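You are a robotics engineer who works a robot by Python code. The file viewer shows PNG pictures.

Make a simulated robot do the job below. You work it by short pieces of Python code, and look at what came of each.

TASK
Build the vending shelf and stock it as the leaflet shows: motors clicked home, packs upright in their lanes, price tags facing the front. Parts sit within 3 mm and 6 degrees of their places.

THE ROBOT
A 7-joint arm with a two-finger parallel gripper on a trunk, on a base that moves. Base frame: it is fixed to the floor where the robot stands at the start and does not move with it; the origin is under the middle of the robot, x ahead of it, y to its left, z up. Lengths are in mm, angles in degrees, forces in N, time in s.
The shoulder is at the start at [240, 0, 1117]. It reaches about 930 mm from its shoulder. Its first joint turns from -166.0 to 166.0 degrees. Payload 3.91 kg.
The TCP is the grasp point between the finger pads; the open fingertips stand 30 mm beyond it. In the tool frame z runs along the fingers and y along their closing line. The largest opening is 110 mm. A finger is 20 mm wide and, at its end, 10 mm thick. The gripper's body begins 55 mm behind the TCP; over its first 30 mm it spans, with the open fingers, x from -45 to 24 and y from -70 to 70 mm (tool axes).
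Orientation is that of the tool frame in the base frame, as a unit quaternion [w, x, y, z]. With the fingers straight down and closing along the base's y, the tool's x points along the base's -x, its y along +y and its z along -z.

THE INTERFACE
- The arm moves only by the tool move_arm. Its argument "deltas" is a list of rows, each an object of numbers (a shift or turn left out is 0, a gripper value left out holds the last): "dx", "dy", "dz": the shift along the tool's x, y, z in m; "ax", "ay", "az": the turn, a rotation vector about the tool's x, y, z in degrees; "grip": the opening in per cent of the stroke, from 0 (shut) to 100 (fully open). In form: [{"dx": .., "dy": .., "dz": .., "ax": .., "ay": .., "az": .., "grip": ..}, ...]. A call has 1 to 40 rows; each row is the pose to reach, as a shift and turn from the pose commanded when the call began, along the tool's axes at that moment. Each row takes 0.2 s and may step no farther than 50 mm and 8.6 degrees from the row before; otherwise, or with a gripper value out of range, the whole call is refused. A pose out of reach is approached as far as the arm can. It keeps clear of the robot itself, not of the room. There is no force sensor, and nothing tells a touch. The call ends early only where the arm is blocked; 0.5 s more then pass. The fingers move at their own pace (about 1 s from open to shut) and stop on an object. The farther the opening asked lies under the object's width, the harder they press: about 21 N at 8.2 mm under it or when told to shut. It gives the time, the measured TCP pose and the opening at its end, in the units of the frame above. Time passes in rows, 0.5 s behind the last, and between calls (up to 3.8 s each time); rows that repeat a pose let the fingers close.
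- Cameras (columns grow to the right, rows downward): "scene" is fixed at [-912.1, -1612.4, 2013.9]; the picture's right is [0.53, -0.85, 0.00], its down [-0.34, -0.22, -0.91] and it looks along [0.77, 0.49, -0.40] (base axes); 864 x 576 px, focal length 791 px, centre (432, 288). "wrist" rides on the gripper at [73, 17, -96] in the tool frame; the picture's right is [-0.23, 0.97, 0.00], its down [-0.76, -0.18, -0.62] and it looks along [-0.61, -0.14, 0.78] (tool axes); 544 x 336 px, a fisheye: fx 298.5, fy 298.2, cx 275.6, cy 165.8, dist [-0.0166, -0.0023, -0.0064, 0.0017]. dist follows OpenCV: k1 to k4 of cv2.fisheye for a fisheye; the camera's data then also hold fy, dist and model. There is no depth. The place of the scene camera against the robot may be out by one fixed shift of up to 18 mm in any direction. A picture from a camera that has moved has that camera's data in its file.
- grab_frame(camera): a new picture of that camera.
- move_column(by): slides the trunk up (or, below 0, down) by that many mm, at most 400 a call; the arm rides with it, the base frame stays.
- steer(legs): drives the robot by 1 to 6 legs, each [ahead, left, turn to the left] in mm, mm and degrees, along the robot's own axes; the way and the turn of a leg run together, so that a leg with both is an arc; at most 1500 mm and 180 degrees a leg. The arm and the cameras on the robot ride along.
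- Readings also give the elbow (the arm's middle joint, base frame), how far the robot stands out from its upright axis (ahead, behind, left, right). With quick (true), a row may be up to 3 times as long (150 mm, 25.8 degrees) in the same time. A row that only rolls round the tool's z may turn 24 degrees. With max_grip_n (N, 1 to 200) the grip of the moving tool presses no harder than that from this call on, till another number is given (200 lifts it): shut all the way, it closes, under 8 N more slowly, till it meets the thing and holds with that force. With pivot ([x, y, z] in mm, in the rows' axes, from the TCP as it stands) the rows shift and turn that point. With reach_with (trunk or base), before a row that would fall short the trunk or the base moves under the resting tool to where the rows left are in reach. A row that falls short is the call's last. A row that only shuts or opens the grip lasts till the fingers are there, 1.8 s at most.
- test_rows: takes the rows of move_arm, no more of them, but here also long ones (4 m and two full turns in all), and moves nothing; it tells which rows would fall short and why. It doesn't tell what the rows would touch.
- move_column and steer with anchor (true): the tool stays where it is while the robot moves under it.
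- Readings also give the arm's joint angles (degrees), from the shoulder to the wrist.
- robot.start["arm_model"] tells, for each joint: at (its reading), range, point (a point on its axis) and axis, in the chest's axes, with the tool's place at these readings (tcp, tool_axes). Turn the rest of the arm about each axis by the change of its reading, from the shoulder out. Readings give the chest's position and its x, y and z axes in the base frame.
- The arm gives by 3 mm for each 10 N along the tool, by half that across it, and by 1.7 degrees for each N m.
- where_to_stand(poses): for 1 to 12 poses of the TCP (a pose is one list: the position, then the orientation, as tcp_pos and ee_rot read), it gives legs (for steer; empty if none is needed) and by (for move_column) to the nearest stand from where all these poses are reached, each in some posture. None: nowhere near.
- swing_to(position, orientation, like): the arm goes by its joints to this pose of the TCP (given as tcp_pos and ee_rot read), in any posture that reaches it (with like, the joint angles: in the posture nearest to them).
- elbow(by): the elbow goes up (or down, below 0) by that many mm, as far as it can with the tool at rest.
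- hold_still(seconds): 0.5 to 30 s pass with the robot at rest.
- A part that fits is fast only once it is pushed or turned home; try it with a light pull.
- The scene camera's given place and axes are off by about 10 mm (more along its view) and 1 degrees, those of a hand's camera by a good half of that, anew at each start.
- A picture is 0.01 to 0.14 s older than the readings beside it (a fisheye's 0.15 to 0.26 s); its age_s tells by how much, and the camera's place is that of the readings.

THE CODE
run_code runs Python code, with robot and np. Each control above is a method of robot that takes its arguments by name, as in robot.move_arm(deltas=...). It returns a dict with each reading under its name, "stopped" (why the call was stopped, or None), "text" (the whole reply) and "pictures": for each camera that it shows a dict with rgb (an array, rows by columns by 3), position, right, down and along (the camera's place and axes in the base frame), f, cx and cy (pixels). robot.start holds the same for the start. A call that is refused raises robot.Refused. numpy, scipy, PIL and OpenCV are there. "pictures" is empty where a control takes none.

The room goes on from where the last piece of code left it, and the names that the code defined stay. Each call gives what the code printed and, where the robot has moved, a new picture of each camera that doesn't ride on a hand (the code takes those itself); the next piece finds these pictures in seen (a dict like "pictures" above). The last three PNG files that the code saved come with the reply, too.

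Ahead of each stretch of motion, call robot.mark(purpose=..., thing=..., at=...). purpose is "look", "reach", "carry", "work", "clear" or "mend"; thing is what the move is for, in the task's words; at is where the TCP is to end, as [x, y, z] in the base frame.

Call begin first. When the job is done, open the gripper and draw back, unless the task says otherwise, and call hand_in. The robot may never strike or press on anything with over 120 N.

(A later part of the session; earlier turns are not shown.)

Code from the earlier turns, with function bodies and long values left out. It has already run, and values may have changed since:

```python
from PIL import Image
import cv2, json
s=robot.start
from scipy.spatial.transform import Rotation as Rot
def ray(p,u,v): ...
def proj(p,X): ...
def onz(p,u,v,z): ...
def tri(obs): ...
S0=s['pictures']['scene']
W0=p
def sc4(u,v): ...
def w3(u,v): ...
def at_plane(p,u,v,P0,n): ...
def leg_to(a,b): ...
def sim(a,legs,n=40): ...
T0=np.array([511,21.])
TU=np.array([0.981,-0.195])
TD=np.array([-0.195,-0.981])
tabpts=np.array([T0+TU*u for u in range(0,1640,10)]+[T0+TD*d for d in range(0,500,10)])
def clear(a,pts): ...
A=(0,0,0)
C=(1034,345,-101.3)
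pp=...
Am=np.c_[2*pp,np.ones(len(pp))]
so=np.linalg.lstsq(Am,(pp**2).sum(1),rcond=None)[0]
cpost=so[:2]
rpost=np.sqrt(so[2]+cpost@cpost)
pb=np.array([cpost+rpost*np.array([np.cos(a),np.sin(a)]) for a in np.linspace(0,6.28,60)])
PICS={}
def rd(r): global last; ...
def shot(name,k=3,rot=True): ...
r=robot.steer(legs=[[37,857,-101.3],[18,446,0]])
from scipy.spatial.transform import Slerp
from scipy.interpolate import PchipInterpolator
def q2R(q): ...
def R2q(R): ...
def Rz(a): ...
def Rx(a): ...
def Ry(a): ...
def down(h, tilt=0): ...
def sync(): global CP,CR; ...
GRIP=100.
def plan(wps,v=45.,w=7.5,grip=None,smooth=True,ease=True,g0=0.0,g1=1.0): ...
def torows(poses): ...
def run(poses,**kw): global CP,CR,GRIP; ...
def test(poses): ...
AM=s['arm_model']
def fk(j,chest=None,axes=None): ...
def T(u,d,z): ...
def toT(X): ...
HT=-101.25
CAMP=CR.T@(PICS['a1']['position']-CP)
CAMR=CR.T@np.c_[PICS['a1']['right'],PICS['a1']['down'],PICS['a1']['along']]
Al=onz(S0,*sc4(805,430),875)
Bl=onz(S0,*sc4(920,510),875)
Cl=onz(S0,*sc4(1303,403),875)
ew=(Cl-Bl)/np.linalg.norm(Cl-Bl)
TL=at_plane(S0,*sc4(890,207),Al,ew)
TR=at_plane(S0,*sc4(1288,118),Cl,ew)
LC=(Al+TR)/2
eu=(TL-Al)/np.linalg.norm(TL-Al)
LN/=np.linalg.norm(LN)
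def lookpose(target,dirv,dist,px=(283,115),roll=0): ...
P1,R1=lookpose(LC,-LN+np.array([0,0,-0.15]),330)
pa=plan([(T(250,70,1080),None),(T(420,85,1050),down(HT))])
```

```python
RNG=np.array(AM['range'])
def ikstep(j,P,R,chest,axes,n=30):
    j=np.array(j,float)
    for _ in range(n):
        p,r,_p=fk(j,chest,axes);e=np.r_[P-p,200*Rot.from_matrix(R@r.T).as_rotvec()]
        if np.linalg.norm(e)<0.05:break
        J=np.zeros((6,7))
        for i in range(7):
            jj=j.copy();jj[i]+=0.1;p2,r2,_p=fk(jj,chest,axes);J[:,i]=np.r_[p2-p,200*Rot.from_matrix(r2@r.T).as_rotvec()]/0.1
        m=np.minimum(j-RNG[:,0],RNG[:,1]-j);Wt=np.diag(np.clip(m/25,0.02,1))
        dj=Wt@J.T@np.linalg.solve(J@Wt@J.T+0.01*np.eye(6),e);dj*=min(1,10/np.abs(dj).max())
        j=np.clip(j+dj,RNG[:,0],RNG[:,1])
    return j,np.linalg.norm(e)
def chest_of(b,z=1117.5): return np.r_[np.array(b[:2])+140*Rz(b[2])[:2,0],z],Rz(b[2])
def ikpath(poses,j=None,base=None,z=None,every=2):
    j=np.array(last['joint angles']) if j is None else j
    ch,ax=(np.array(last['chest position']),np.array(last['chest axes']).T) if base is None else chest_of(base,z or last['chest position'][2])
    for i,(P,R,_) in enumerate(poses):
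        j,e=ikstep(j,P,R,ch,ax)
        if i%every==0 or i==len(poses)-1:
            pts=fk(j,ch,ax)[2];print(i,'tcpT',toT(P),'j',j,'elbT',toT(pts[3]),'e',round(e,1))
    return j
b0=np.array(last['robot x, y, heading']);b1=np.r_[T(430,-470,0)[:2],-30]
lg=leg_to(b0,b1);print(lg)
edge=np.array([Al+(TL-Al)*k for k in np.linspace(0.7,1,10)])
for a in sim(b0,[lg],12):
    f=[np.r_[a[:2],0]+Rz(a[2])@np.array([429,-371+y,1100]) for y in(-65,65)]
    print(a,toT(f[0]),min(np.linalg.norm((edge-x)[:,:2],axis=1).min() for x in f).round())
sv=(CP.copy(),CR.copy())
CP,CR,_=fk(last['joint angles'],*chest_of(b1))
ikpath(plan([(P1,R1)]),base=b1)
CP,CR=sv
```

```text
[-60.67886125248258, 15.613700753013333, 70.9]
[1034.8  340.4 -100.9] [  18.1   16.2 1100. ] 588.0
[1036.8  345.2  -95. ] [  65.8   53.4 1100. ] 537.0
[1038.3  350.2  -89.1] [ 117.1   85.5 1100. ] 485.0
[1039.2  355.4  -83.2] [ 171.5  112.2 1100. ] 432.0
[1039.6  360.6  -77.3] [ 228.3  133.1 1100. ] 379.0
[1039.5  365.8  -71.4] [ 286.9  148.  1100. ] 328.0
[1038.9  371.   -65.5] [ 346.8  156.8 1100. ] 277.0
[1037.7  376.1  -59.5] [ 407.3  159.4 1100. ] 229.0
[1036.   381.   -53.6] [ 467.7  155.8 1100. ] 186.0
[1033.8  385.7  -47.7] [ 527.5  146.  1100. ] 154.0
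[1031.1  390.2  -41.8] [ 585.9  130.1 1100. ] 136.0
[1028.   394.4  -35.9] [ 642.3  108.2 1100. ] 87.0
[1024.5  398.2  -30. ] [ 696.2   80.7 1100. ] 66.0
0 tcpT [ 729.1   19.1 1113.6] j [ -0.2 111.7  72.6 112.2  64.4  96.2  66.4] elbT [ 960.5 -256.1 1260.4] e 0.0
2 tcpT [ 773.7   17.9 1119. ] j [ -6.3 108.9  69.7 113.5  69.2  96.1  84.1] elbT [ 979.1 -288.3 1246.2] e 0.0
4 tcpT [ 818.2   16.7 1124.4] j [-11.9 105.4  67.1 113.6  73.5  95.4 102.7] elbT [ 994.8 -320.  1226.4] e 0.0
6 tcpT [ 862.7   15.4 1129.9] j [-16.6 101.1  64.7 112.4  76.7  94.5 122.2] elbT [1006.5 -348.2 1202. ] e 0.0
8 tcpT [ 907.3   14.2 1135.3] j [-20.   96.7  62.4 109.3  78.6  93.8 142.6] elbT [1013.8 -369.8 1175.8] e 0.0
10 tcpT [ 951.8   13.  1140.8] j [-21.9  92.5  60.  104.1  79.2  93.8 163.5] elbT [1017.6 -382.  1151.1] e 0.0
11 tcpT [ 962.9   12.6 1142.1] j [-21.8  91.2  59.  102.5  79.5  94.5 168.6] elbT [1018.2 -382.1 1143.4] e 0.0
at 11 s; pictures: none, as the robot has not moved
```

```python
for hd,bu,bd in [(-45,450,-440),(-55,450,-440)]:
    b1=np.r_[T(bu,bd,0)[:2],hd]
    sv=(CP.copy(),CR.copy())
    CP,CR,_=fk(last['joint angles'],*chest_of(b1))
    print(hd,leg_to(b0,b1))
    ikpath(plan([(T(720,30,1125),Rot.from_matrix(CR).as_matrix()@Rot.from_rotvec(0.4*Rot.from_matrix(CR.T@R1).as_rotvec()).as_matrix()),(P1,R1)]),base=b1,every=3)
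    CP,CR=sv
```

```text
-45 [-23.315882783973, 10.906433708027377, 55.900000000000006]
0 tcpT [ 617.3   92.3 1114.2] j [ -2.7 111.7  70.9 115.6  63.6  96.1  65.3] elbT [ 915.7 -108.1 1261.5] e 0.0
3 tcpT [ 723.9   29.3 1125.3] j [-26.1 103.5  58.2 129.5  67.5  98.1  93.7] elbT [ 988.5 -231.2 1219.9] e 0.0
6 tcpT [ 853.7    9.4 1135.4] j [-41.6  89.9  52.6 125.9  74.3 101.9 134.9] elbT [1010.3 -328.4 1138.5] e 0.0
9 tcpT [ 962.9   12.6 1142.1] j [-44.7  82.8  50.4 111.9  79.  104.  168.8] elbT [1008.4 -348.5 1094.9] e 0.0
-55 [-23.863154467953922, 8.717899523660526, 45.900000000000006]
0 tcpT [ 522.6  113.5 1113.2] j [ -2.6 111.8  71.3 115.3  63.1  96.2  63.9] elbT [ 850.3  -31.9 1261.9] e 0.0
3 tcpT [ 639.6   53.9 1120. ] j [-26.9 105.8  59.3 130.1  63.8  98.8  82.1] elbT [ 941.8 -146.4 1233.1] e 0.0
6 tcpT [ 766.7   21.6 1128. ] j [-47.1  93.5  51.9 132.1  69.  104.3 114.4] elbT [ 982.7 -267.6 1161.3] e 0.0
9 tcpT [ 897.4    9.9 1137.2] j [-57.4  82.7  48.9 121.1  76.2 107.1 154.3] elbT [ 979.8 -333.1 1095.3] e 0.0
11 tcpT [ 962.9   12.6 1142.1] j [-53.1  75.6  42.3 111.   83.2 114.1 172. ] elbT [ 978.  -308.2 1053.4] e 0.5
at 11 s; pictures: none, as the robot has not moved
```

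```python
b1=np.r_[T(445,-445,0)[:2],-42]
P1,R1=lookpose(LC,-LN+np.array([0,0,-0.12]),320,roll=-14)
print(P1,toT(P1),np.degrees(np.arctan2(-R1[1,0],-R1[0,0])))
robot.mark(purpose='look',thing='leaflet',at=P1.round().tolist())
r=robot.steer(legs=[leg_to(b0,b1)]);rd(r);sync()
shot('a2')
pa=plan([(P1,R1)])
ikpath(pa,every=3);test(pa)
```

```text
[1454.5 -185.5 1132.7] [ 965.9   18.6 1132.7] -88.07777354068806
{'stopped': None, 'time_s': 14.1, 'tcp_pos': [1108.3, -190.5, 1112.5], 'ee_rot': [0.001, 0.355, 0.935, 0.001], 'opening': 110.0, 'joint angles': [1.3, 112.2, 73.3, 111.8, 63.1, 96.1, 62.1], 'elbow': [1432.2, -37.9, 1260.6], 'robot x, y, heading': [1032.1, 367.6, -41.6], 'trunk travel left (down, up)': [-632.0, 50.0], 'chest position': [1135.2, 277.4, 1117.5]}
0 tcpT [ 648.4   86.5 1113.8] j [ -3.  111.3  71.4 114.2  64.3  96.   66.9] elbT [ 928.2 -141.6 1258.7] e 0.0
3 tcpT [ 775.4   59.3 1121.3] j [-24.7 101.4  62.8 120.5  71.3  95.1 100.6] elbT [ 993.9 -257.9 1204.6] e 0.0
6 tcpT [ 902.4   32.2 1128.9] j [-38.   88.7  57.1 114.4  74.3  96.7 140.2] elbT [1009.9 -342.3 1128.3] e 0.0
8 tcpT [ 965.9   18.6 1132.7] j [-40.7  84.1  54.7 106.4  73.8  98.8 160.5] elbT [1008.3 -360.4 1101.2] e 0.0
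every row is in reach
at 14 s; pictures: scene, a2.png
```

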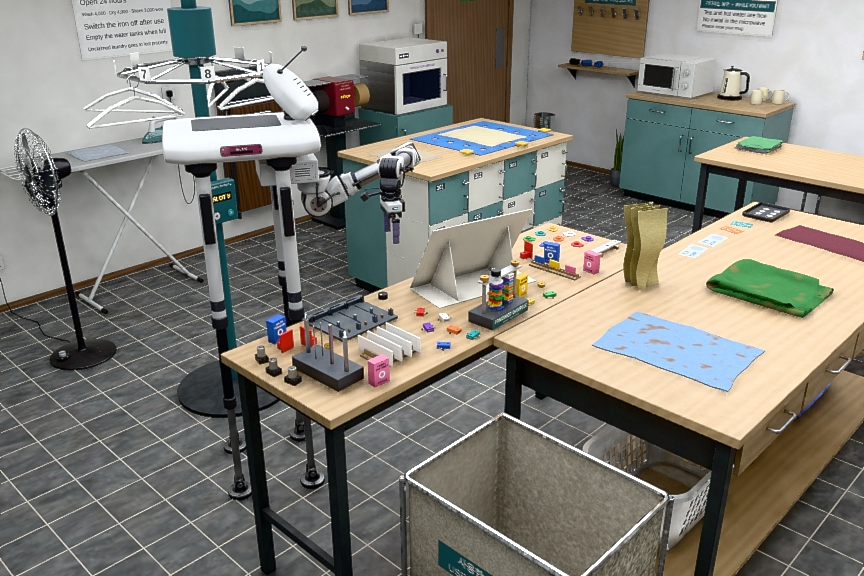

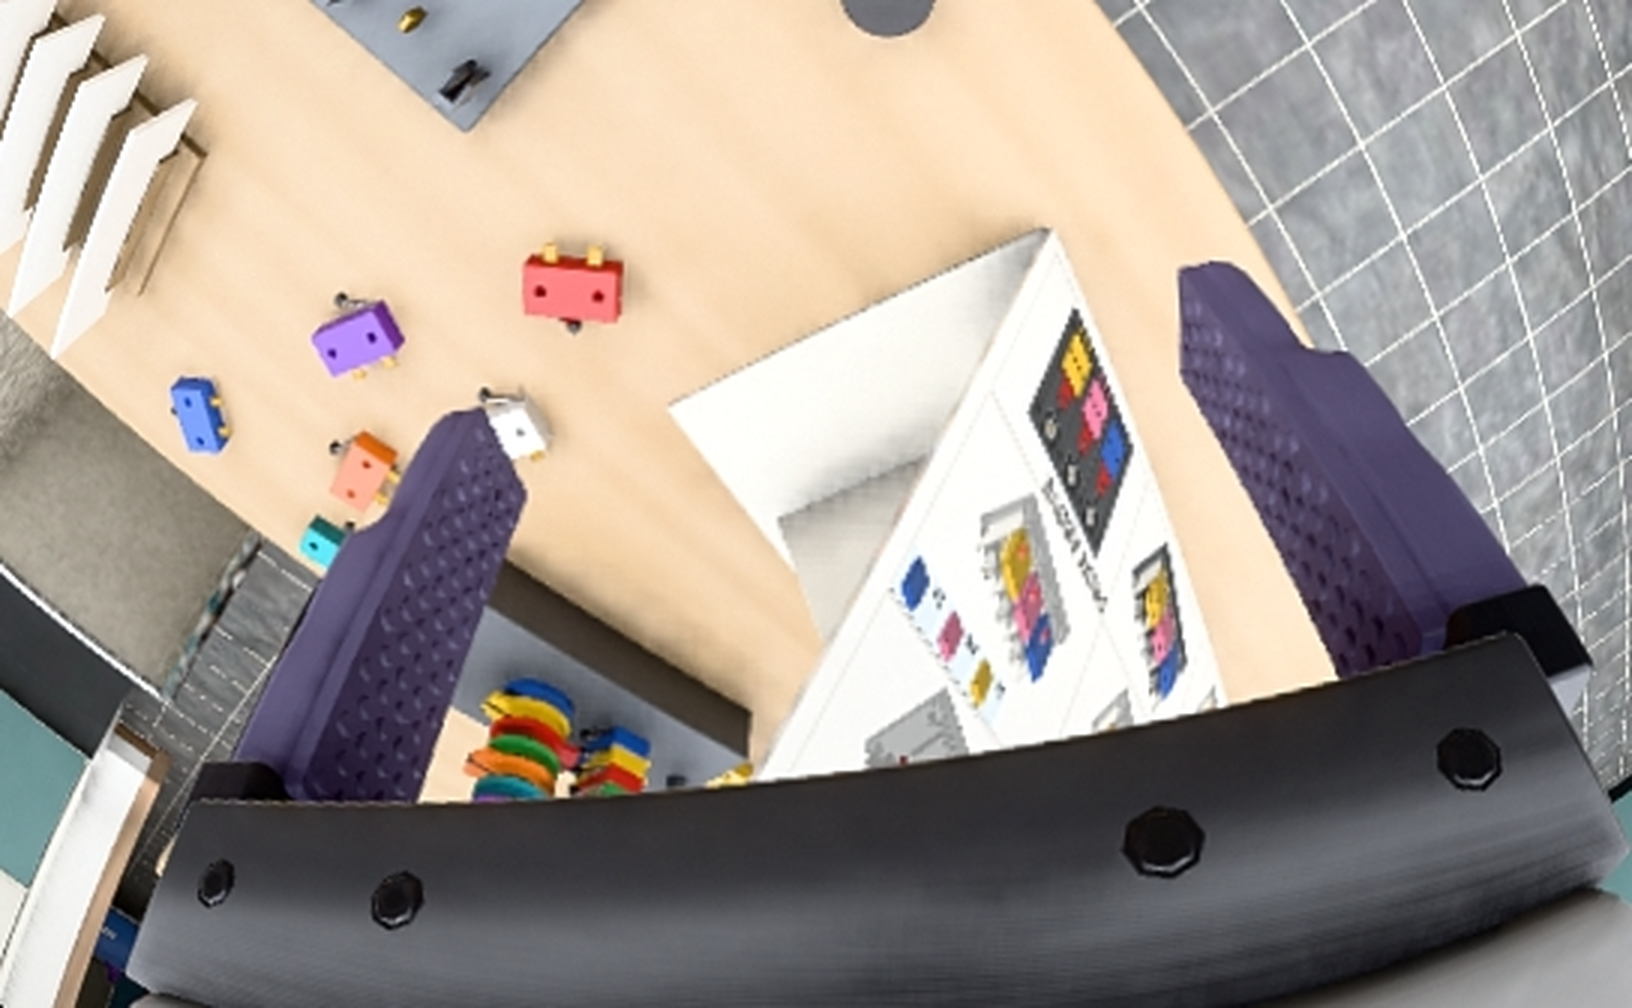

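```python
def mixR(Ra,Rb,f): return Ra@Rot.from_rotvec(f*Rot.from_matrix(Ra.T@Rb).as_rotvec()).as_matrix()
pa=plan([(T(770,25,1128),mixR(CR,R1,0.42)),(P1,R1)])
r=run(pa);shot('l1')
im=Image.fromarray(PICS['l1']['rgb']).rotate(180).resize((1632,1008),Image.LANCZOS);im.save('l1.png')
```

```text
{'stopped': None, 'time_s': 16.6, 'tcp_pos': [1455.4, -184.4, 1130.9], 'ee_rot': [0.018, 0.694, 0.674, -0.252], 'opening': 110.0, 'joint angles': [-39.8, 82.5, 53.5, 106.6, 74.9, 100.1, 159.9], 'elbow': [1571.3, 172.0, 1094.7], 'robot x, y, heading': [1032.1, 367.7, -41.6], 'trunk travel left (down, up)': [-632.0, 50.0], 'chest position': [1136.4, 280.0, 1118.3]}
rows 10 err [ 0.9  1.1 -1.8] [-0.21, 0.58, 0.05]
at 17 s; pictures: scene, l1.png
```

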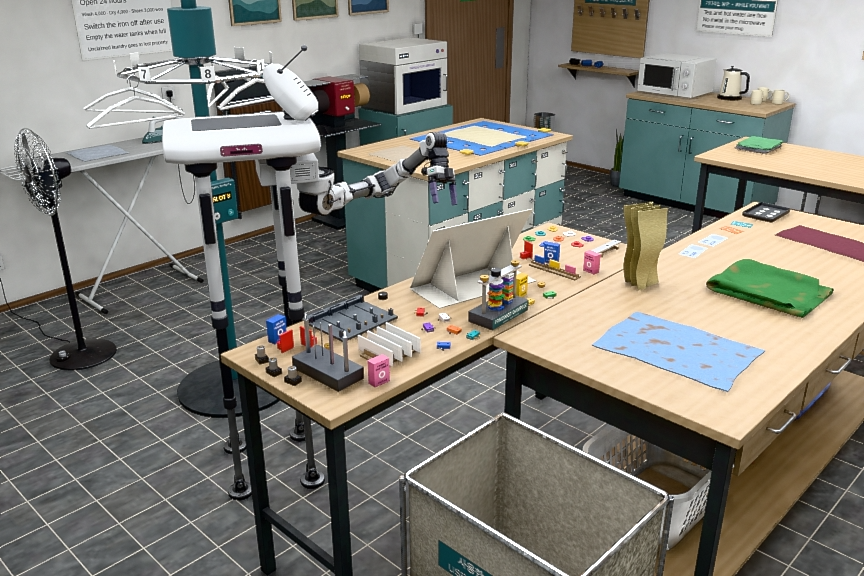

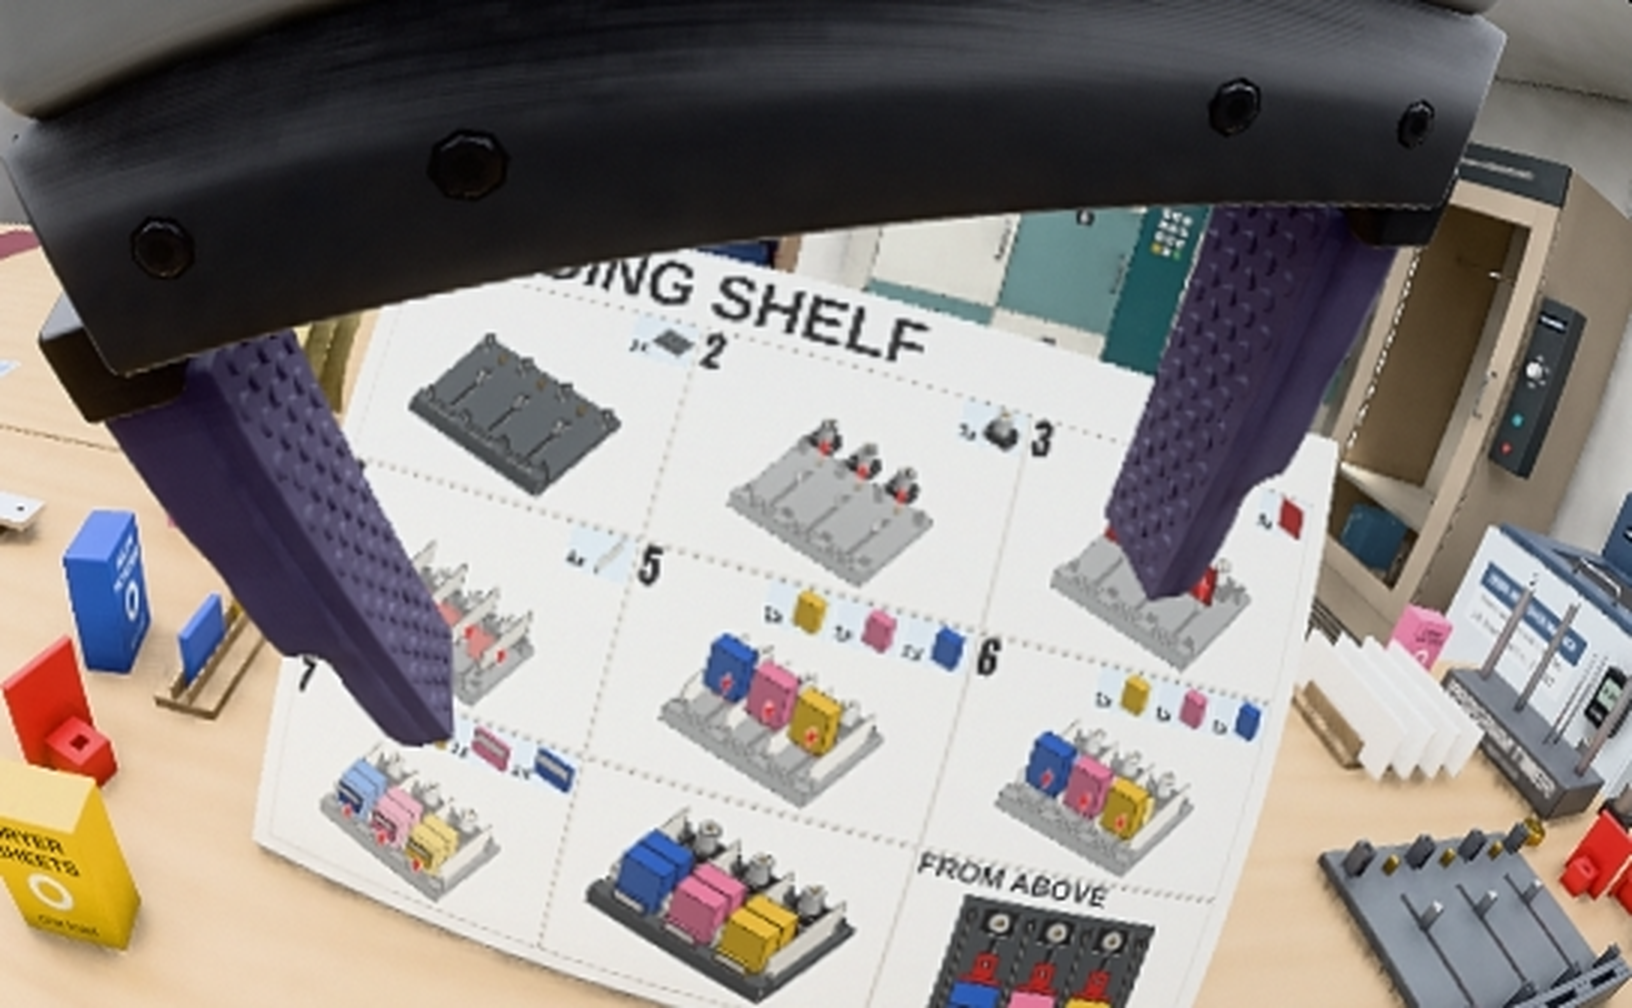

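```python
def avgshot(name,n=4):
    q=shot(name);acc=[q['rgb'].astype(float)]
    for _ in range(n-1): acc.append(robot.grab_frame(camera='wrist')['pictures']['wrist']['rgb'].astype(float))
    q['rgb']=np.clip(np.mean(acc,0)+0.5,0,255).astype(np.uint8);print('frame noise',np.std(acc,0).mean());return q
def rectify(p,O,ex,ey,w,h,res,interp=cv2.INTER_LANCZOS4):
    xs=(np.arange(int(w*res))+.5)/res;ys=(np.arange(int(h*res))+.5)/res
    X=O+xs[None,:,None]*ex+ys[:,None,None]*ey
    uv=proj(p,X).astype(np.float32)
    return cv2.remap(p['rgb'],uv[...,0],uv[...,1],interp)
q=avgshot('l1')
Image.fromarray(rectify(q,TR+ew*20+eu*10,-ew,-eu,460,330,4)).save('l1.png')
```

```text
frame noise 2.4529486917240173
at 17 s; pictures: l1.png
```

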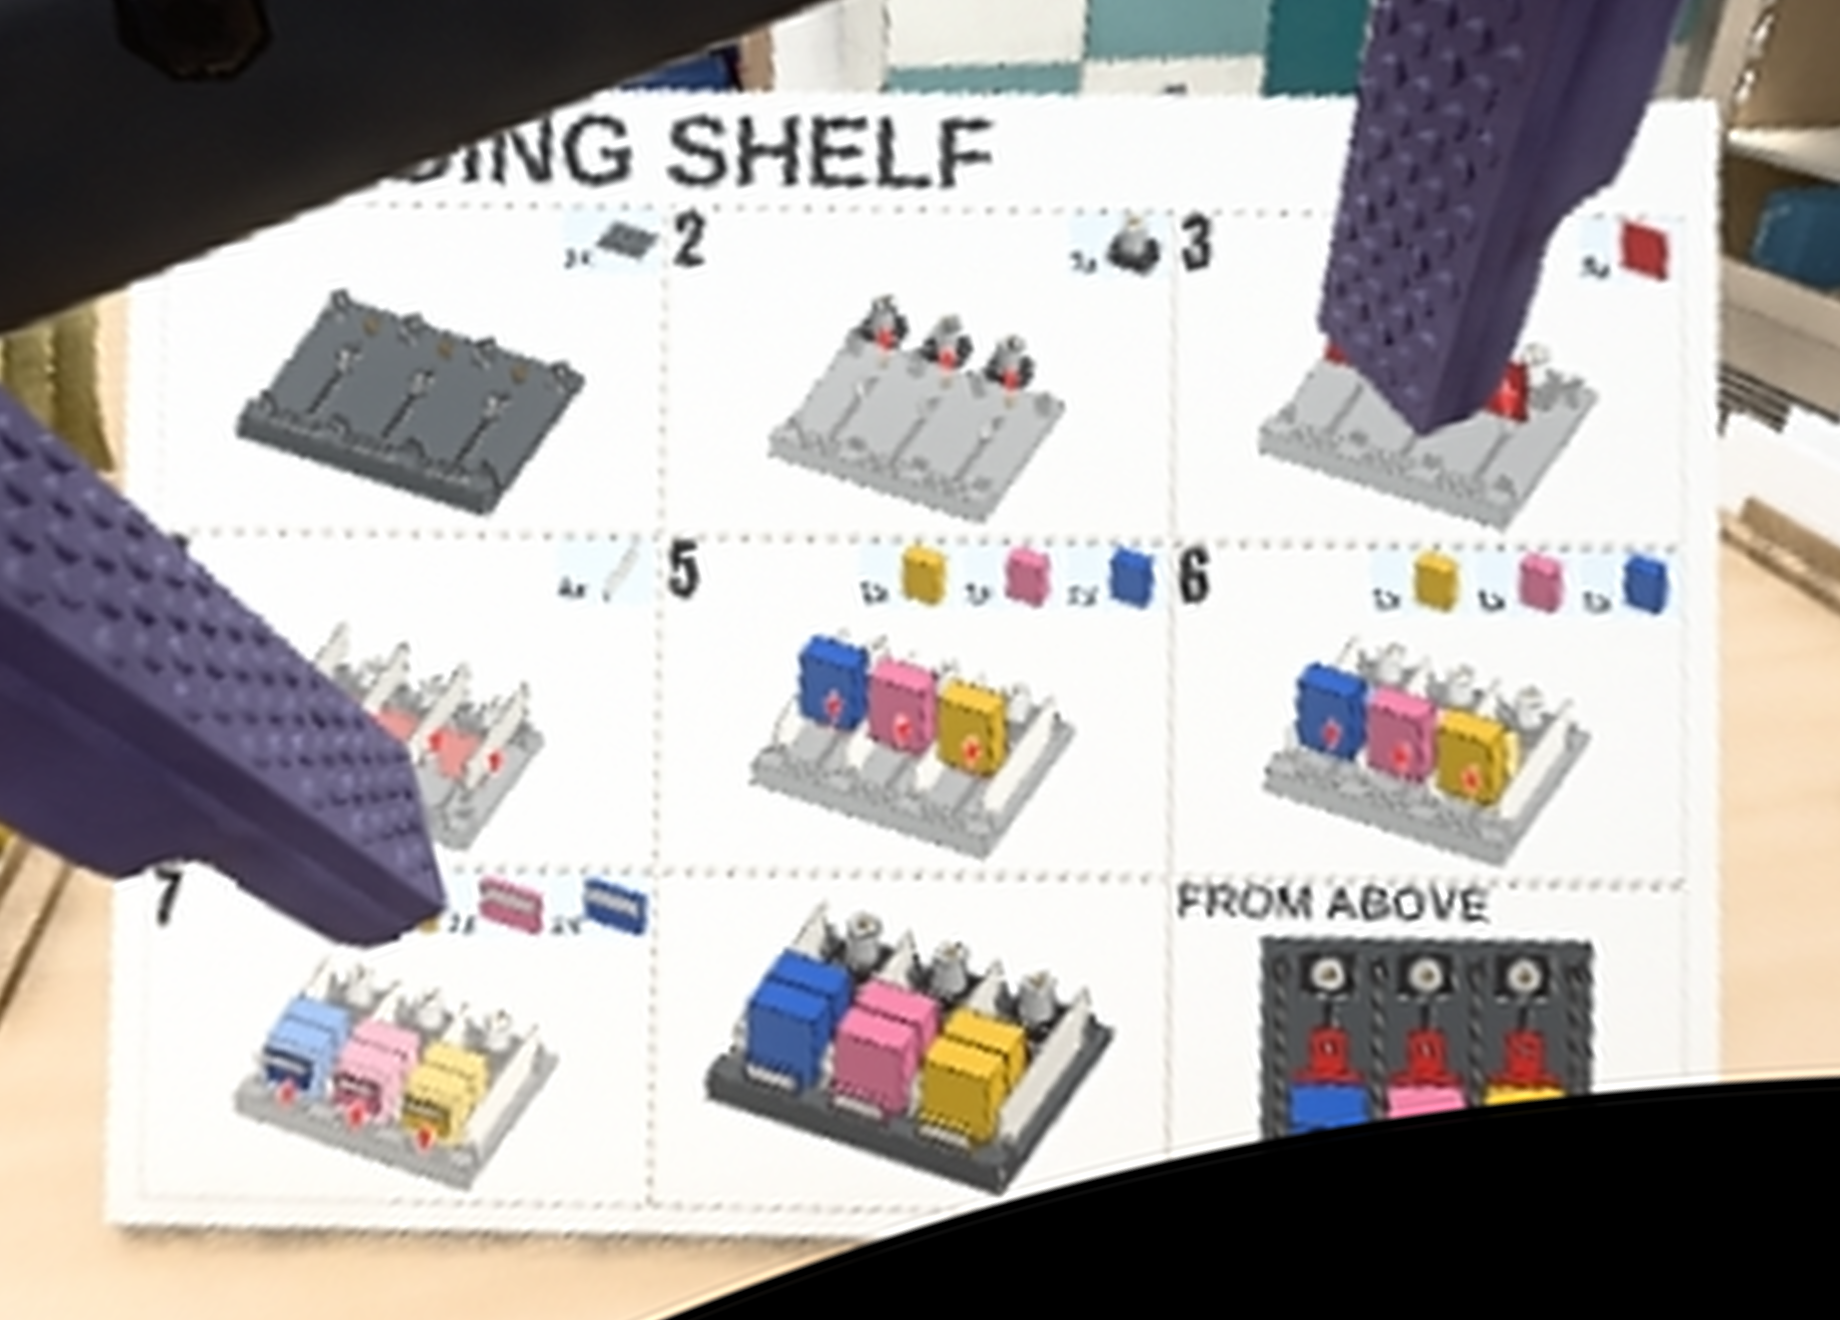

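```python
def w3r(u,v): return (543-((u+.5)/3-.5),335-((v+.5)/3-.5))
L1=PICS['l1'];A2=PICS['a2'];A1=PICS['a1']
print(tri([(S0,*sc4(890,207)),(L1,*w3r(1338,442))]),TL)
print(tri([(S0,*sc4(805,430)),(A2,*w3(1050,230))]),Al)
print(tri([(S0,*sc4(920,510)),(A2,*w3(668,407))]),Bl)
print('plate corner',tri([(A2,*w3(466,130)),(L1,*w3r(1319,855))]))
print('plate corner r',tri([(A1,*w3(1343,400)),(L1,*w3r(1533,826))]))
print('motor',tri([(A1,*w3(894,633)),(W0,*w3(1160,257))]),tri([(A1,*w3(849,518)),(W0,*w3(1337,255))]),tri([(A1,*w3(854,341)),(W0,*w3(1474,311))]))
print('table corner',tri([(A1,*w3(637,44)),(W0,*w3(1605,197))]))
O=TR+ew*20+eu*10
print('5/8 cross',tri([(A2,*w3(1098,622)),(L1,*w3r(921,847))]),O-ew*1168/4-eu*880/4)
tg=O-ew*300-eu*255
P2,R2=lookpose(tg,-LN+np.array([0,0,-0.3]),190,px=(280,75),roll=-10)
print(toT(P2),np.degrees(np.arctan2(-R2[1,0],-R2[0,0])))
for y in(-65,65):
    f=P2+R2@np.array([0,y,30]);print(toT(f),(f-Al)@LN)
f=P2+R2@np.array([-45,-70,-55]);print((f-Al)@LN)
pa=plan([(P2,R2)]);ikpath(pa);test(pa)
```

```text
(array([1184.9, -293.2, 1124.1]), [2.794937229097629, 2.7949372290976453]) [1174.6 -296.4 1127.6]
(array([1207.8, -184.5,  886.6]), [2.152691226116157, 2.1526912261162954]) [1232.6 -170.2  875. ]
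(array([1132.1, -349.1,  878.8]), [3.951091466296405, 3.9510914662958943]) [1145. -345.  875.]
plate corner (array([ 989.9, -287.1,  854.4]), [1.9993034496000655, 1.999303449599876])
plate corner r (array([ 758.7, -216.8,  884.4]), [5.8679969641222725, 5.867996964122295])
motor (array([ 508.7, -258.6,  901. ]), [0.9512754066735675, 0.9512754066736716]) (array([ 518.1, -179.2,  901.9]), [1.0208284458681336, 1.0208284458684433]) (array([555.1, -98.1, 901.6]), [1.2003038017044816, 1.200303801704325])
table corner (array([523.5,  37.7, 853.9]), [0.8926162603416389, 0.8926162603414489])
5/8 cross (array([1326.7, -290.3,  939.9]), [3.7837754281470923, 3.783775428147227]) [1337.5 -276.   950.9]
[877.6  80.8 993.9] -90.36697020714544
[809.2  98.9 982.8] 20.606668113598765
[935.1  88.6 952. ] 40.21398811107797
66.31311538010529
0 tcpT [ 954.9   26.4 1115.4] j [-39.1  81.3  55.1 108.8  77.2  98.7 158.8] elbT [1008.6 -352.7 1083.6] e 0.0
2 tcpT [ 910.7   57.5 1046. ] j [-37.2  75.4  62.6 116.9  87.   92.9 154.4] elbT [1003.3 -337.7 1043.4] e 0.0
4 tcpT [877.6  80.8 993.9] j [-35.1  71.7  69.3 120.6  95.5  88.7 151.3] elbT [ 996.9 -322.8 1017.2] e 0.0
every row is in reach
at 17 s; pictures: scene
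```

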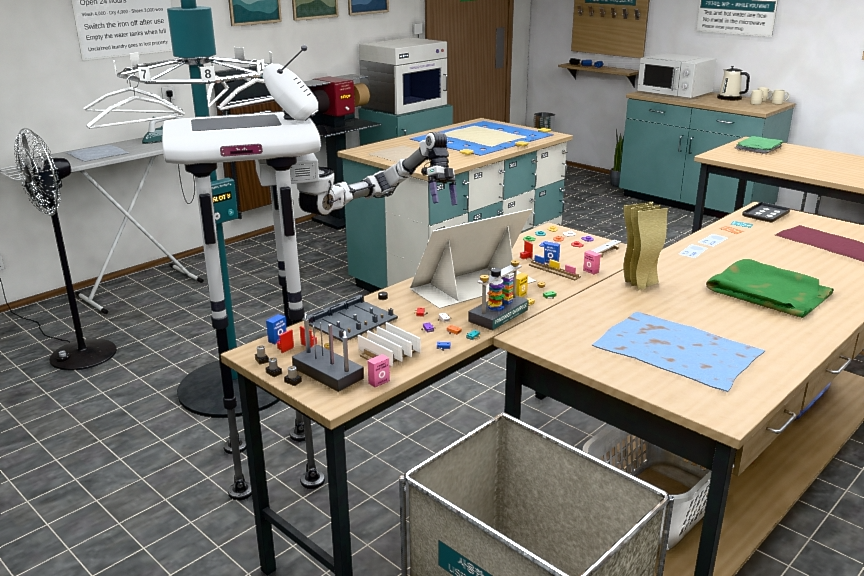

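```python
ZT=852
Br=onz(A2,*w3(1050,230),ZT+2);Bf=onz(L1,*w3r(255,843),ZT+2)
ew2=(Bf-Br)/np.linalg.norm(Bf-Br);TLc=at_plane(L1,*w3r(1338,442),Br,ew2)
eu2=(TLc-Br)/np.linalg.norm(TLc-Br);LN2=np.cross(eu2,ew2)
print(Br,Bf,TLc,np.linalg.norm(Bf-Br),np.linalg.norm(TLc-Br),LN2.round(2).tolist())
tg=Br+ew2*130+eu2*55
P2,R2=lookpose(tg,-LN2+np.array([0,0,-0.25]),200,px=(285,80),roll=-8)
print(toT(P2),np.degrees(np.arctan2(-R2[1,0],-R2[0,0])))
cl=[]
for y in(-65,65):
    f=P2+R2@np.array([-10,y,30]);cl.append((f-Br)@LN2);print(toT(f),(f-Br)@LN2,(f-Al)@LN)
pa=plan([(P2,R2)],v=40);ikpath(pa)
```

```text
[1220.4 -188.2  854. ] [1601.3 -366.1  854. ] [1162.8 -311.4 1119.9] 420.38328760095584 298.6417042901975 [0.38, 0.81, 0.46]
[869.7  78.1 979.3] -92.7609102844792
[801.9 102.6 973.1] 37.2462313792698 11.35248525347286
[928.2  99.1 942.5] 53.06608289654346 25.228282055986426
0 tcpT [ 956.3   24.6 1117.4] j [-39.3  81.2  54.8 108.7  76.9  98.8 159.3] elbT [1008.5 -354.  1083.5] e 0.0
2 tcpT [ 917.8   48.3 1056. ] j [-38.4  75.   60.8 116.6  85.3  93.6 156.8] elbT [1002.6 -345.6 1042. ] e 0.0
4 tcpT [879.3  72.1 994.6] j [-37.2  69.6  68.6 122.1  95.2  88.4 154.9] elbT [ 993.  -334.7 1004.9] e 0.0
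5 tcpT [869.7  78.1 979.3] j [-36.8  68.3  70.7 123.   97.9  87.1 154.4] elbT [ 990.  -331.6  996.2] e 0.0
at 17 s; pictures: none, as the robot has not moved
```

```python
robot.mark(purpose='look',thing='leaflet',at=P2.round().tolist())
r=run(pa);q=avgshot('l2',6)
Image.fromarray(q['rgb']).rotate(180).resize((1632,1008),Image.LANCZOS).save('l2.png')
Image.fromarray(rectify(q,Br+ew2*310+eu2*200,-ew2,-eu2,320,210,6)).save('l2r.png')
```

```text
{'stopped': None, 'time_s': 18.2, 'tcp_pos': [1347.2, -224.5, 976.4], 'ee_rot': [0.062, 0.716, 0.646, -0.256], 'opening': 110.0, 'joint angles': [-37.6, 69.5, 72.0, 123.5, 97.3, 85.2, 153.7], 'elbow': [1550.9, 154.5, 1001.7], 'robot x, y, heading': [1032.1, 367.7, -41.6], 'trunk travel left (down, up)': [-632.0, 50.0], 'chest position': [1136.4, 280.0, 1118.3]}
rows 6 err [-1.4  0.6 -2.9] [-0.07, 0.4, 0.4]
frame noise 2.2957490702192316
at 18 s; pictures: scene, l2.png, l2r.png
```

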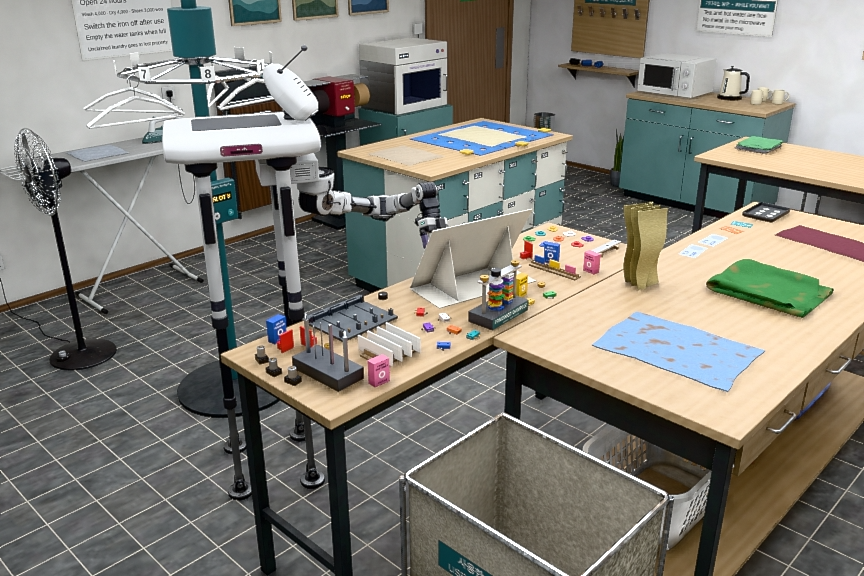

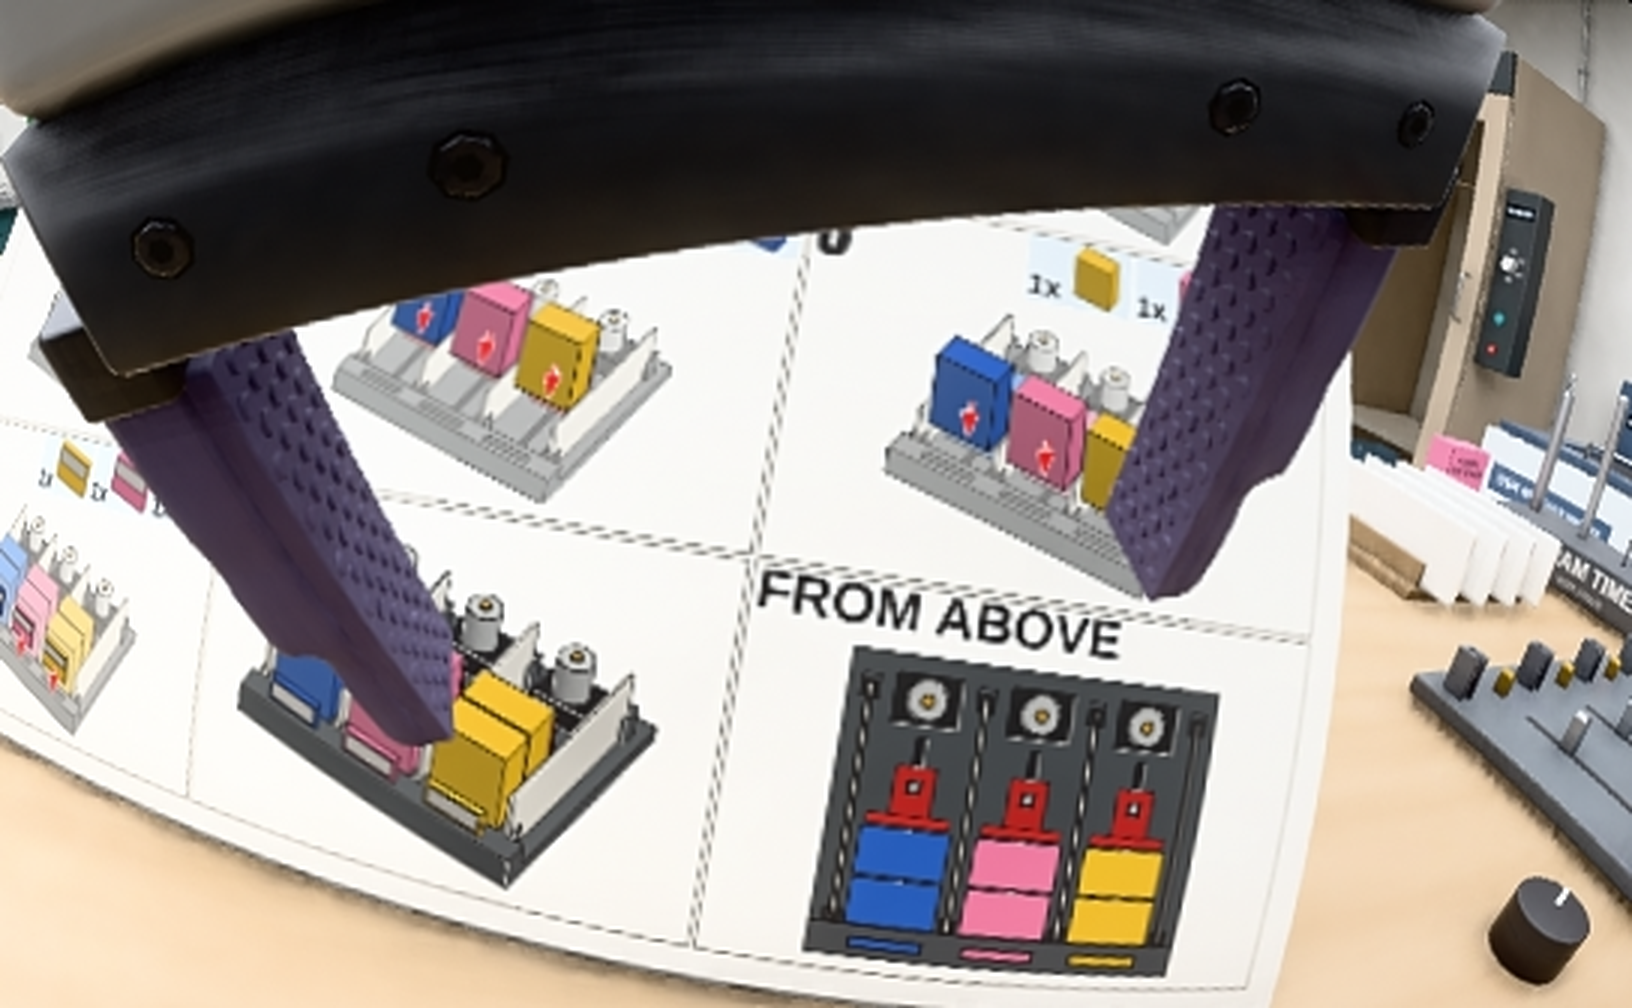

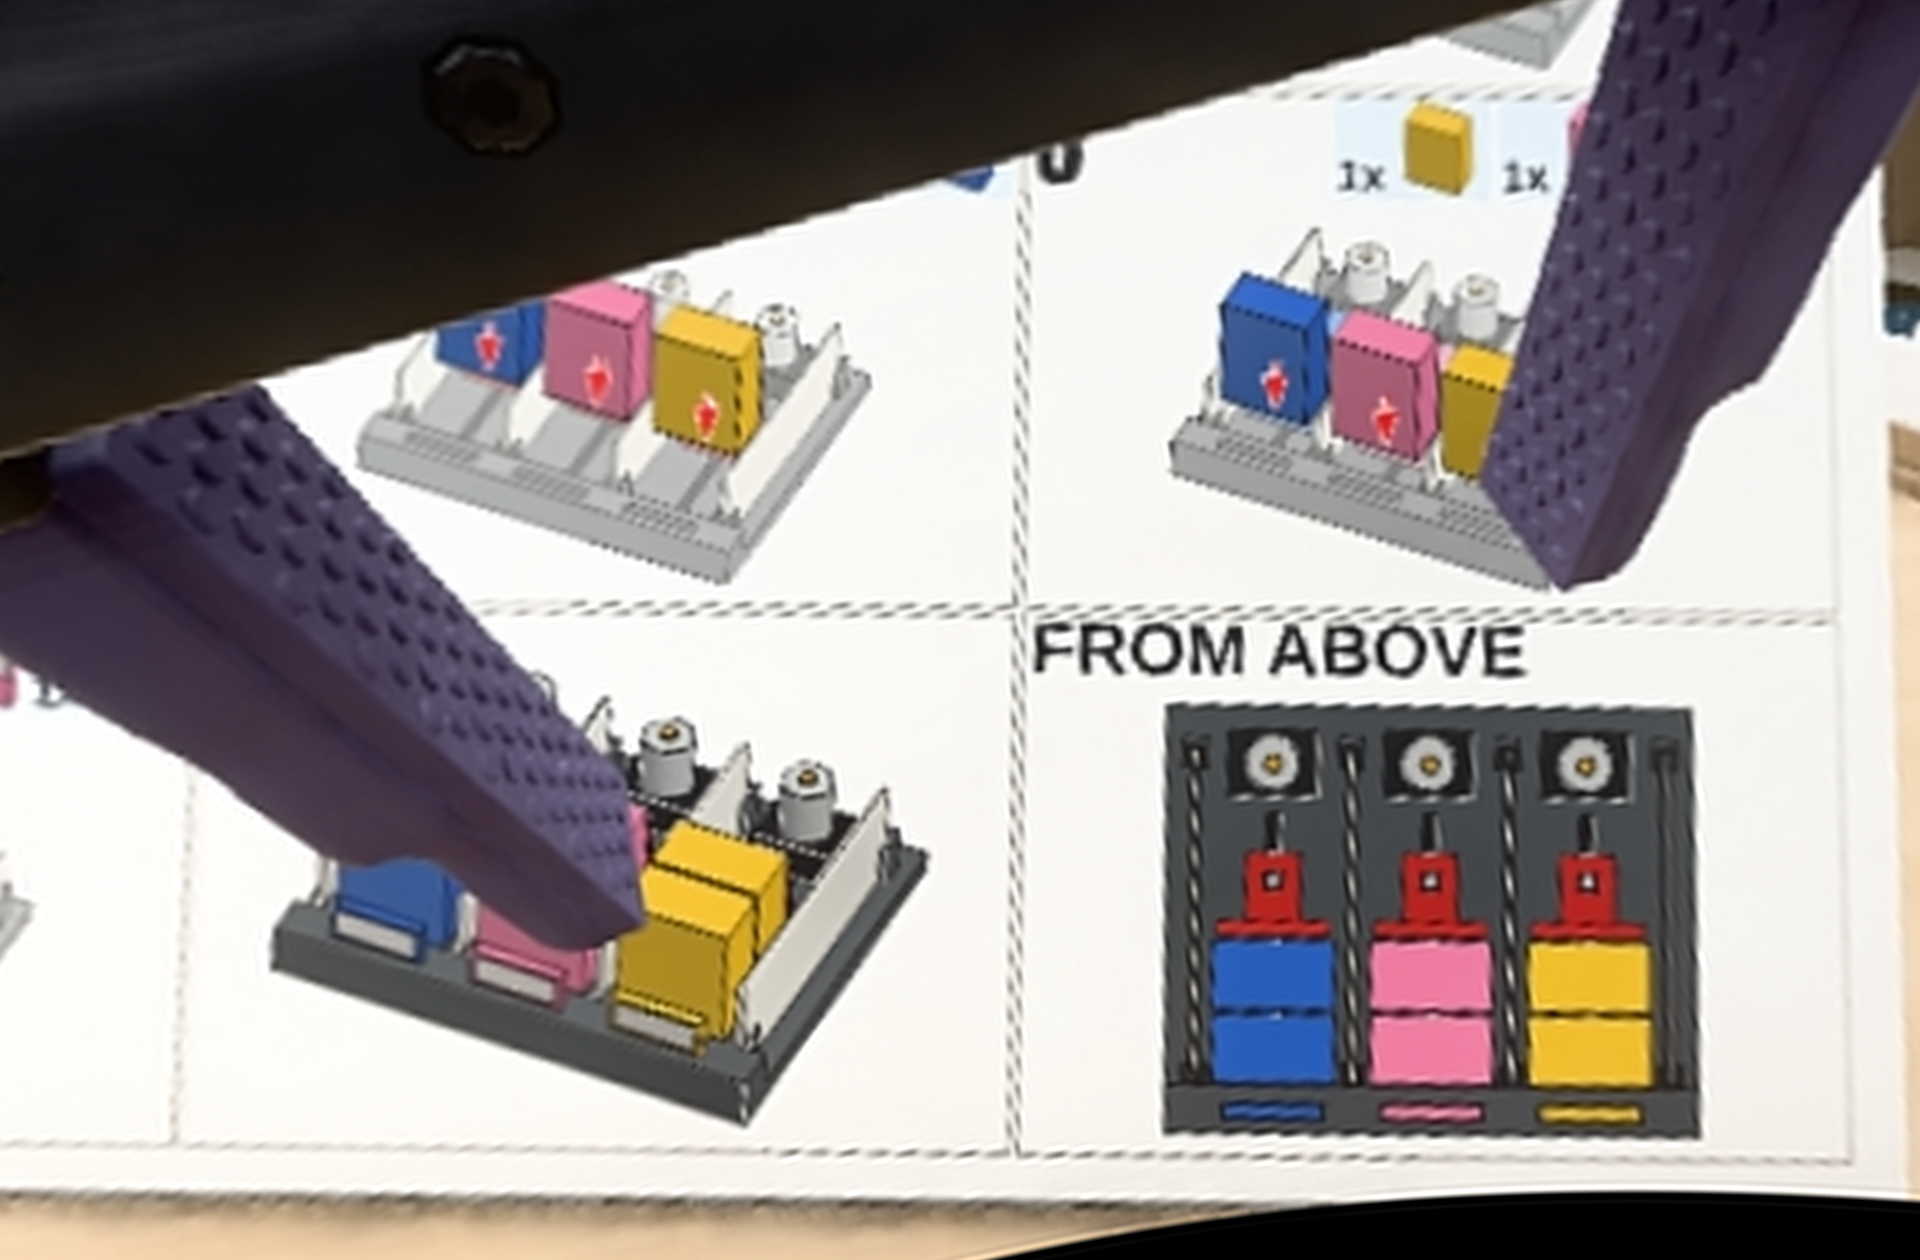

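```python
for n in ['a1','a2','l1','l2']:
    q=PICS[n];R=q2R(q['q']);print(n,(R.T@(q['position']-q['tcp'])).round(2).tolist(),np.degrees(Rot.from_matrix((R.T@np.c_[q['right'],q['down'],q['along']])@CAMR.T).as_rotvec()).round(2).tolist())
robot.mark(purpose='reach',thing='first motor',at=[555,-98,890])
pa=plan([(T(760,30,1020),mixR(CR,down(-68),0.5)),(T(580,50,1020),down(-68))])
ikpath(pa,every=3);t=test(pa)
if 'every row' in t['text']:
    r=run(pa)
    b0=np.array(r['robot x, y, heading']);b1=np.r_[T(447,-435,0)[:2],-59]
    r=robot.steer(legs=[leg_to(b0,b1)]);rd(r);sync();print(toT(CP))
    q=avgshot('p1');Image.fromarray(q['rgb']).resize((1632,1008),Image.LANCZOS).save('p1.png')
```

```text
a1 [71.1, 15.58, -96.4] [-0.0, 0.0, 0.0]
a2 [71.92, 14.68, -96.05] [0.16, -0.02, -0.12]
l1 [71.08, 15.67, -94.72] [-0.14, 0.06, -0.16]
l2 [69.94, 15.79, -95.67] [0.09, 0.07, 0.04]
0 tcpT [853.   66.4 988.5] j [-36.7  71.7  71.  126.1  96.3  87.9 147.7] elbT [ 996.4 -331.9 1015.9] e 0.0
3 tcpT [ 735.4   30.8 1020. ] j [-21.9  84.9  68.9 134.7  86.7  98.4 106.6] elbT [1000.8 -241.3 1098.7] e 0.0
6 tcpT [ 602.2   45.9 1020. ] j [  3.5  93.6  73.8 127.2  78.7  99.8  76. ] elbT [ 929.3  -98.6 1151.1] e 0.0
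7 tcpT [ 580.2   50.  1020. ] j [  7.7  94.5  74.8 124.7  77.4  99.8  72.5] elbT [ 911.3  -78.8 1156.1] e 0.0
every row is in reach
{'stopped': None, 'time_s': 20.2, 'tcp_pos': [1068.6, -139.4, 1021.7], 'ee_rot': [-0.003, 0.558, 0.83, 0.0], 'opening': 110.0, 'joint angles': [7.1, 97.4, 76.0, 125.0, 75.8, 96.9, 72.5], 'elbow': [1420.4, -79.7, 1170.9], 'robot x, y, heading': [1032.1, 367.7, -41.6], 'trunk travel left (down, up)': [-632.0, 50.0], 'chest position': [1136.5, 280.1, 1118.8]}
rows 8 err [-1.6  1.8  1.7] [0.19, 0.28, 0.17]
{'stopped': None, 'time_s': 21.7, 'tcp_pos': [915.3, -134.4, 1020.1], 'ee_rot': [-0.001, 0.679, 0.734, -0.003], 'opening': 110.0, 'joint angles': [7.0, 97.3, 76.0, 125.1, 75.9, 96.8, 72.6], 'elbow': [1268.3, -180.5, 1173.1], 'robot x, y, heading': [1033.5, 363.8, -58.8], 'trunk travel left (down, up)': [-634.0, 49.0], 'chest position': [1105.8, 243.9, 1119.5]}
[ 426.9   73.6 1020.1]
frame noise 5.496674569018595
at 22 s; pictures: scene, p1.png
```

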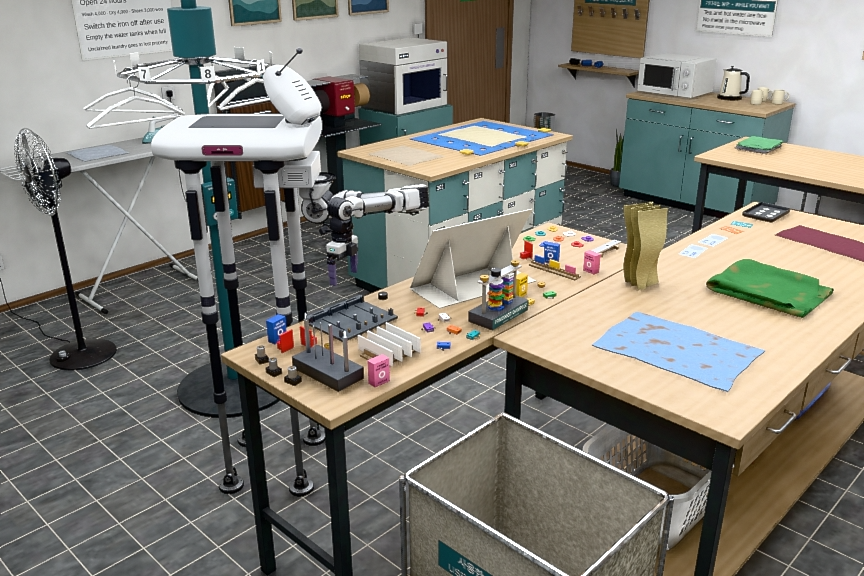

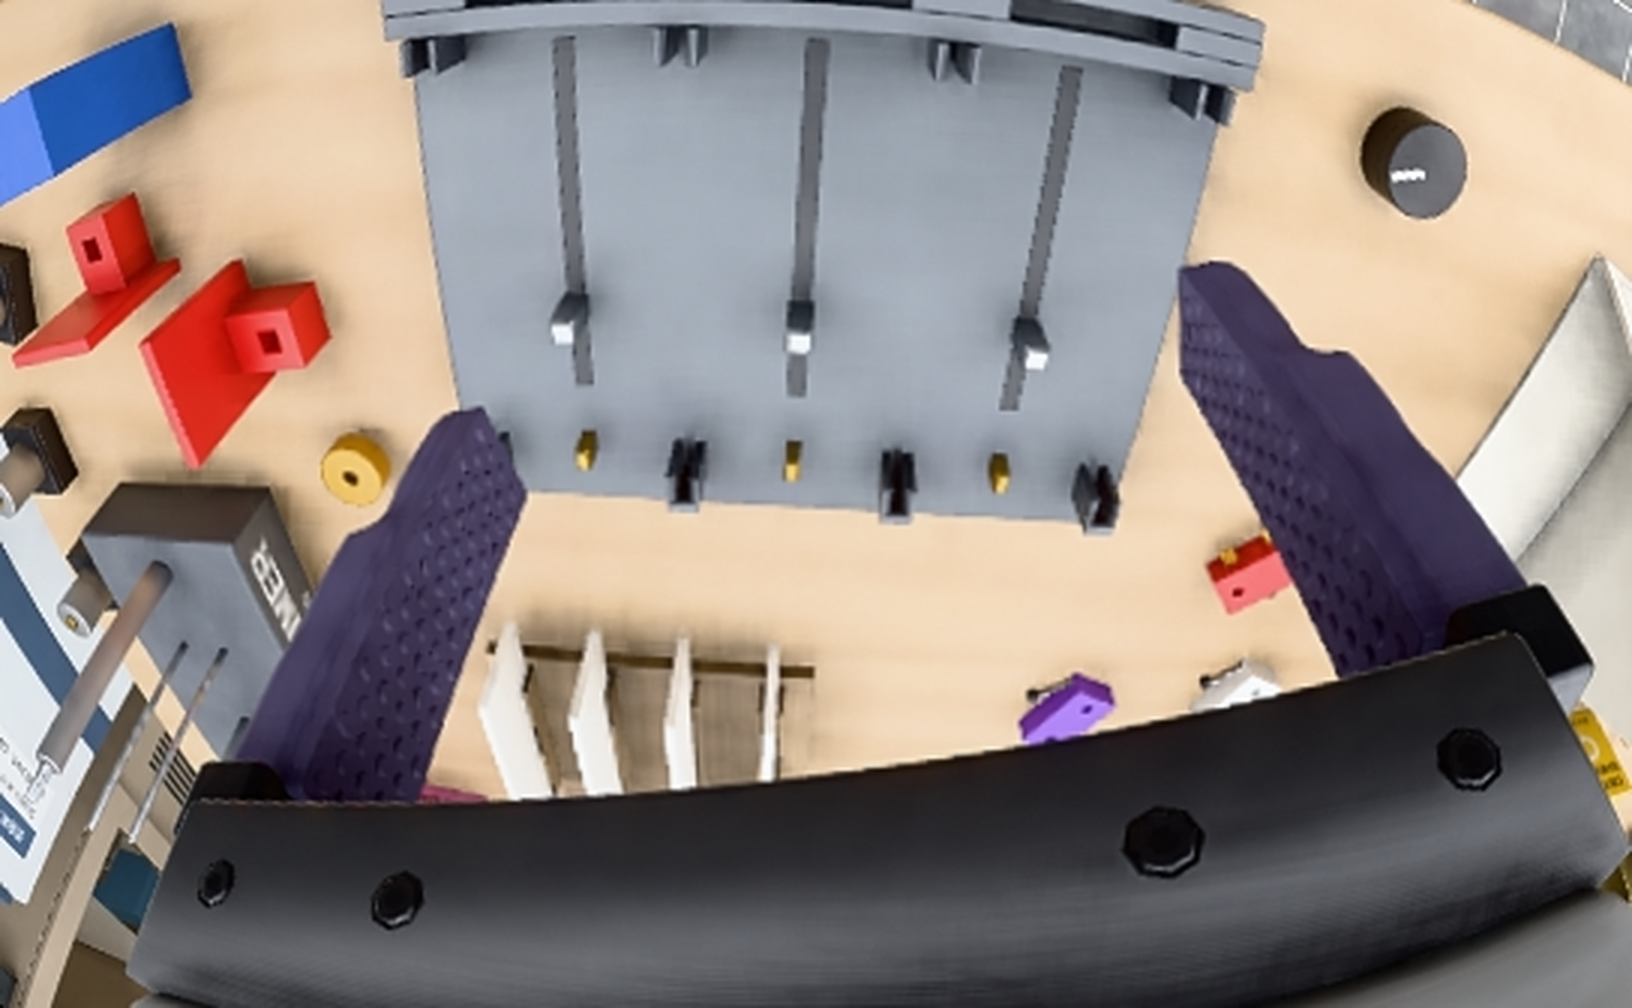

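```python
old=PICS['p1']
q=avgshot('p1',6);print(q['position'],old['position'],q['age_s'],np.abs(q['rgb'].astype(float)-old['rgb']).mean())
def crop(q,x0,y0,x1,y1,k,name,pts=None,lines=None,gam=1.0,grid=True):
    rgb=q['rgb'] if isinstance(q,dict) else q
    a=rgb[y0:y1,x0:x1]
    if gam!=1: a=(255*(a/255.)**gam).astype(np.uint8)
    im=cv2.resize(a,None,fx=k,fy=k,interpolation=cv2.INTER_CUBIC).copy()
    f=lambda uv:(int(round(((uv[0]-x0+.5)*k-.5)*16)),int(round(((uv[1]-y0+.5)*k-.5)*16)))
    if lines is not None:
        for l in lines:
            col=(0,255,0)
            if isinstance(l,tuple): l,col=l
            cv2.polylines(im,[np.array([f(x) for x in l])],False,col,1,cv2.LINE_AA,4)
    if pts is not None:
        for x in pts: cv2.circle(im,f(x),40,(255,0,255),-1,cv2.LINE_AA,4)
    if grid:
        st=10 if k>=6 else 20
        for x in range((x0+st-1)//st*st,x1,st):
            X=int((x-x0+.5)*k);cv2.line(im,(X,0),(X,8),(255,0,0),1);cv2.putText(im,str(x),(X-12,20),0,0.4,(255,0,0),1)
        for y in range((y0+st-1)//st*st,y1,st):
            Y=int((y-y0+.5)*k);cv2.line(im,(0,Y),(8,Y),(255,0,0),1);cv2.putText(im,str(y),(10,Y+4),0,0.4,(255,0,0),1)
    if name: Image.fromarray(im).save(name+'.png')
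    return im
crop(q,120,0,430,190,6,'c1',gam=0.8)
crop(PICS['a1'],250,0,544,230,6,'c2',gam=0.8)
```

```text
frame noise 2.76737809778292
[ 927.2  -62.  1115.7] [ 927.2  -62.  1115.7] 0.172 4.417549311391223
at 22 s; pictures: p1.png, c1.png, c2.png
```

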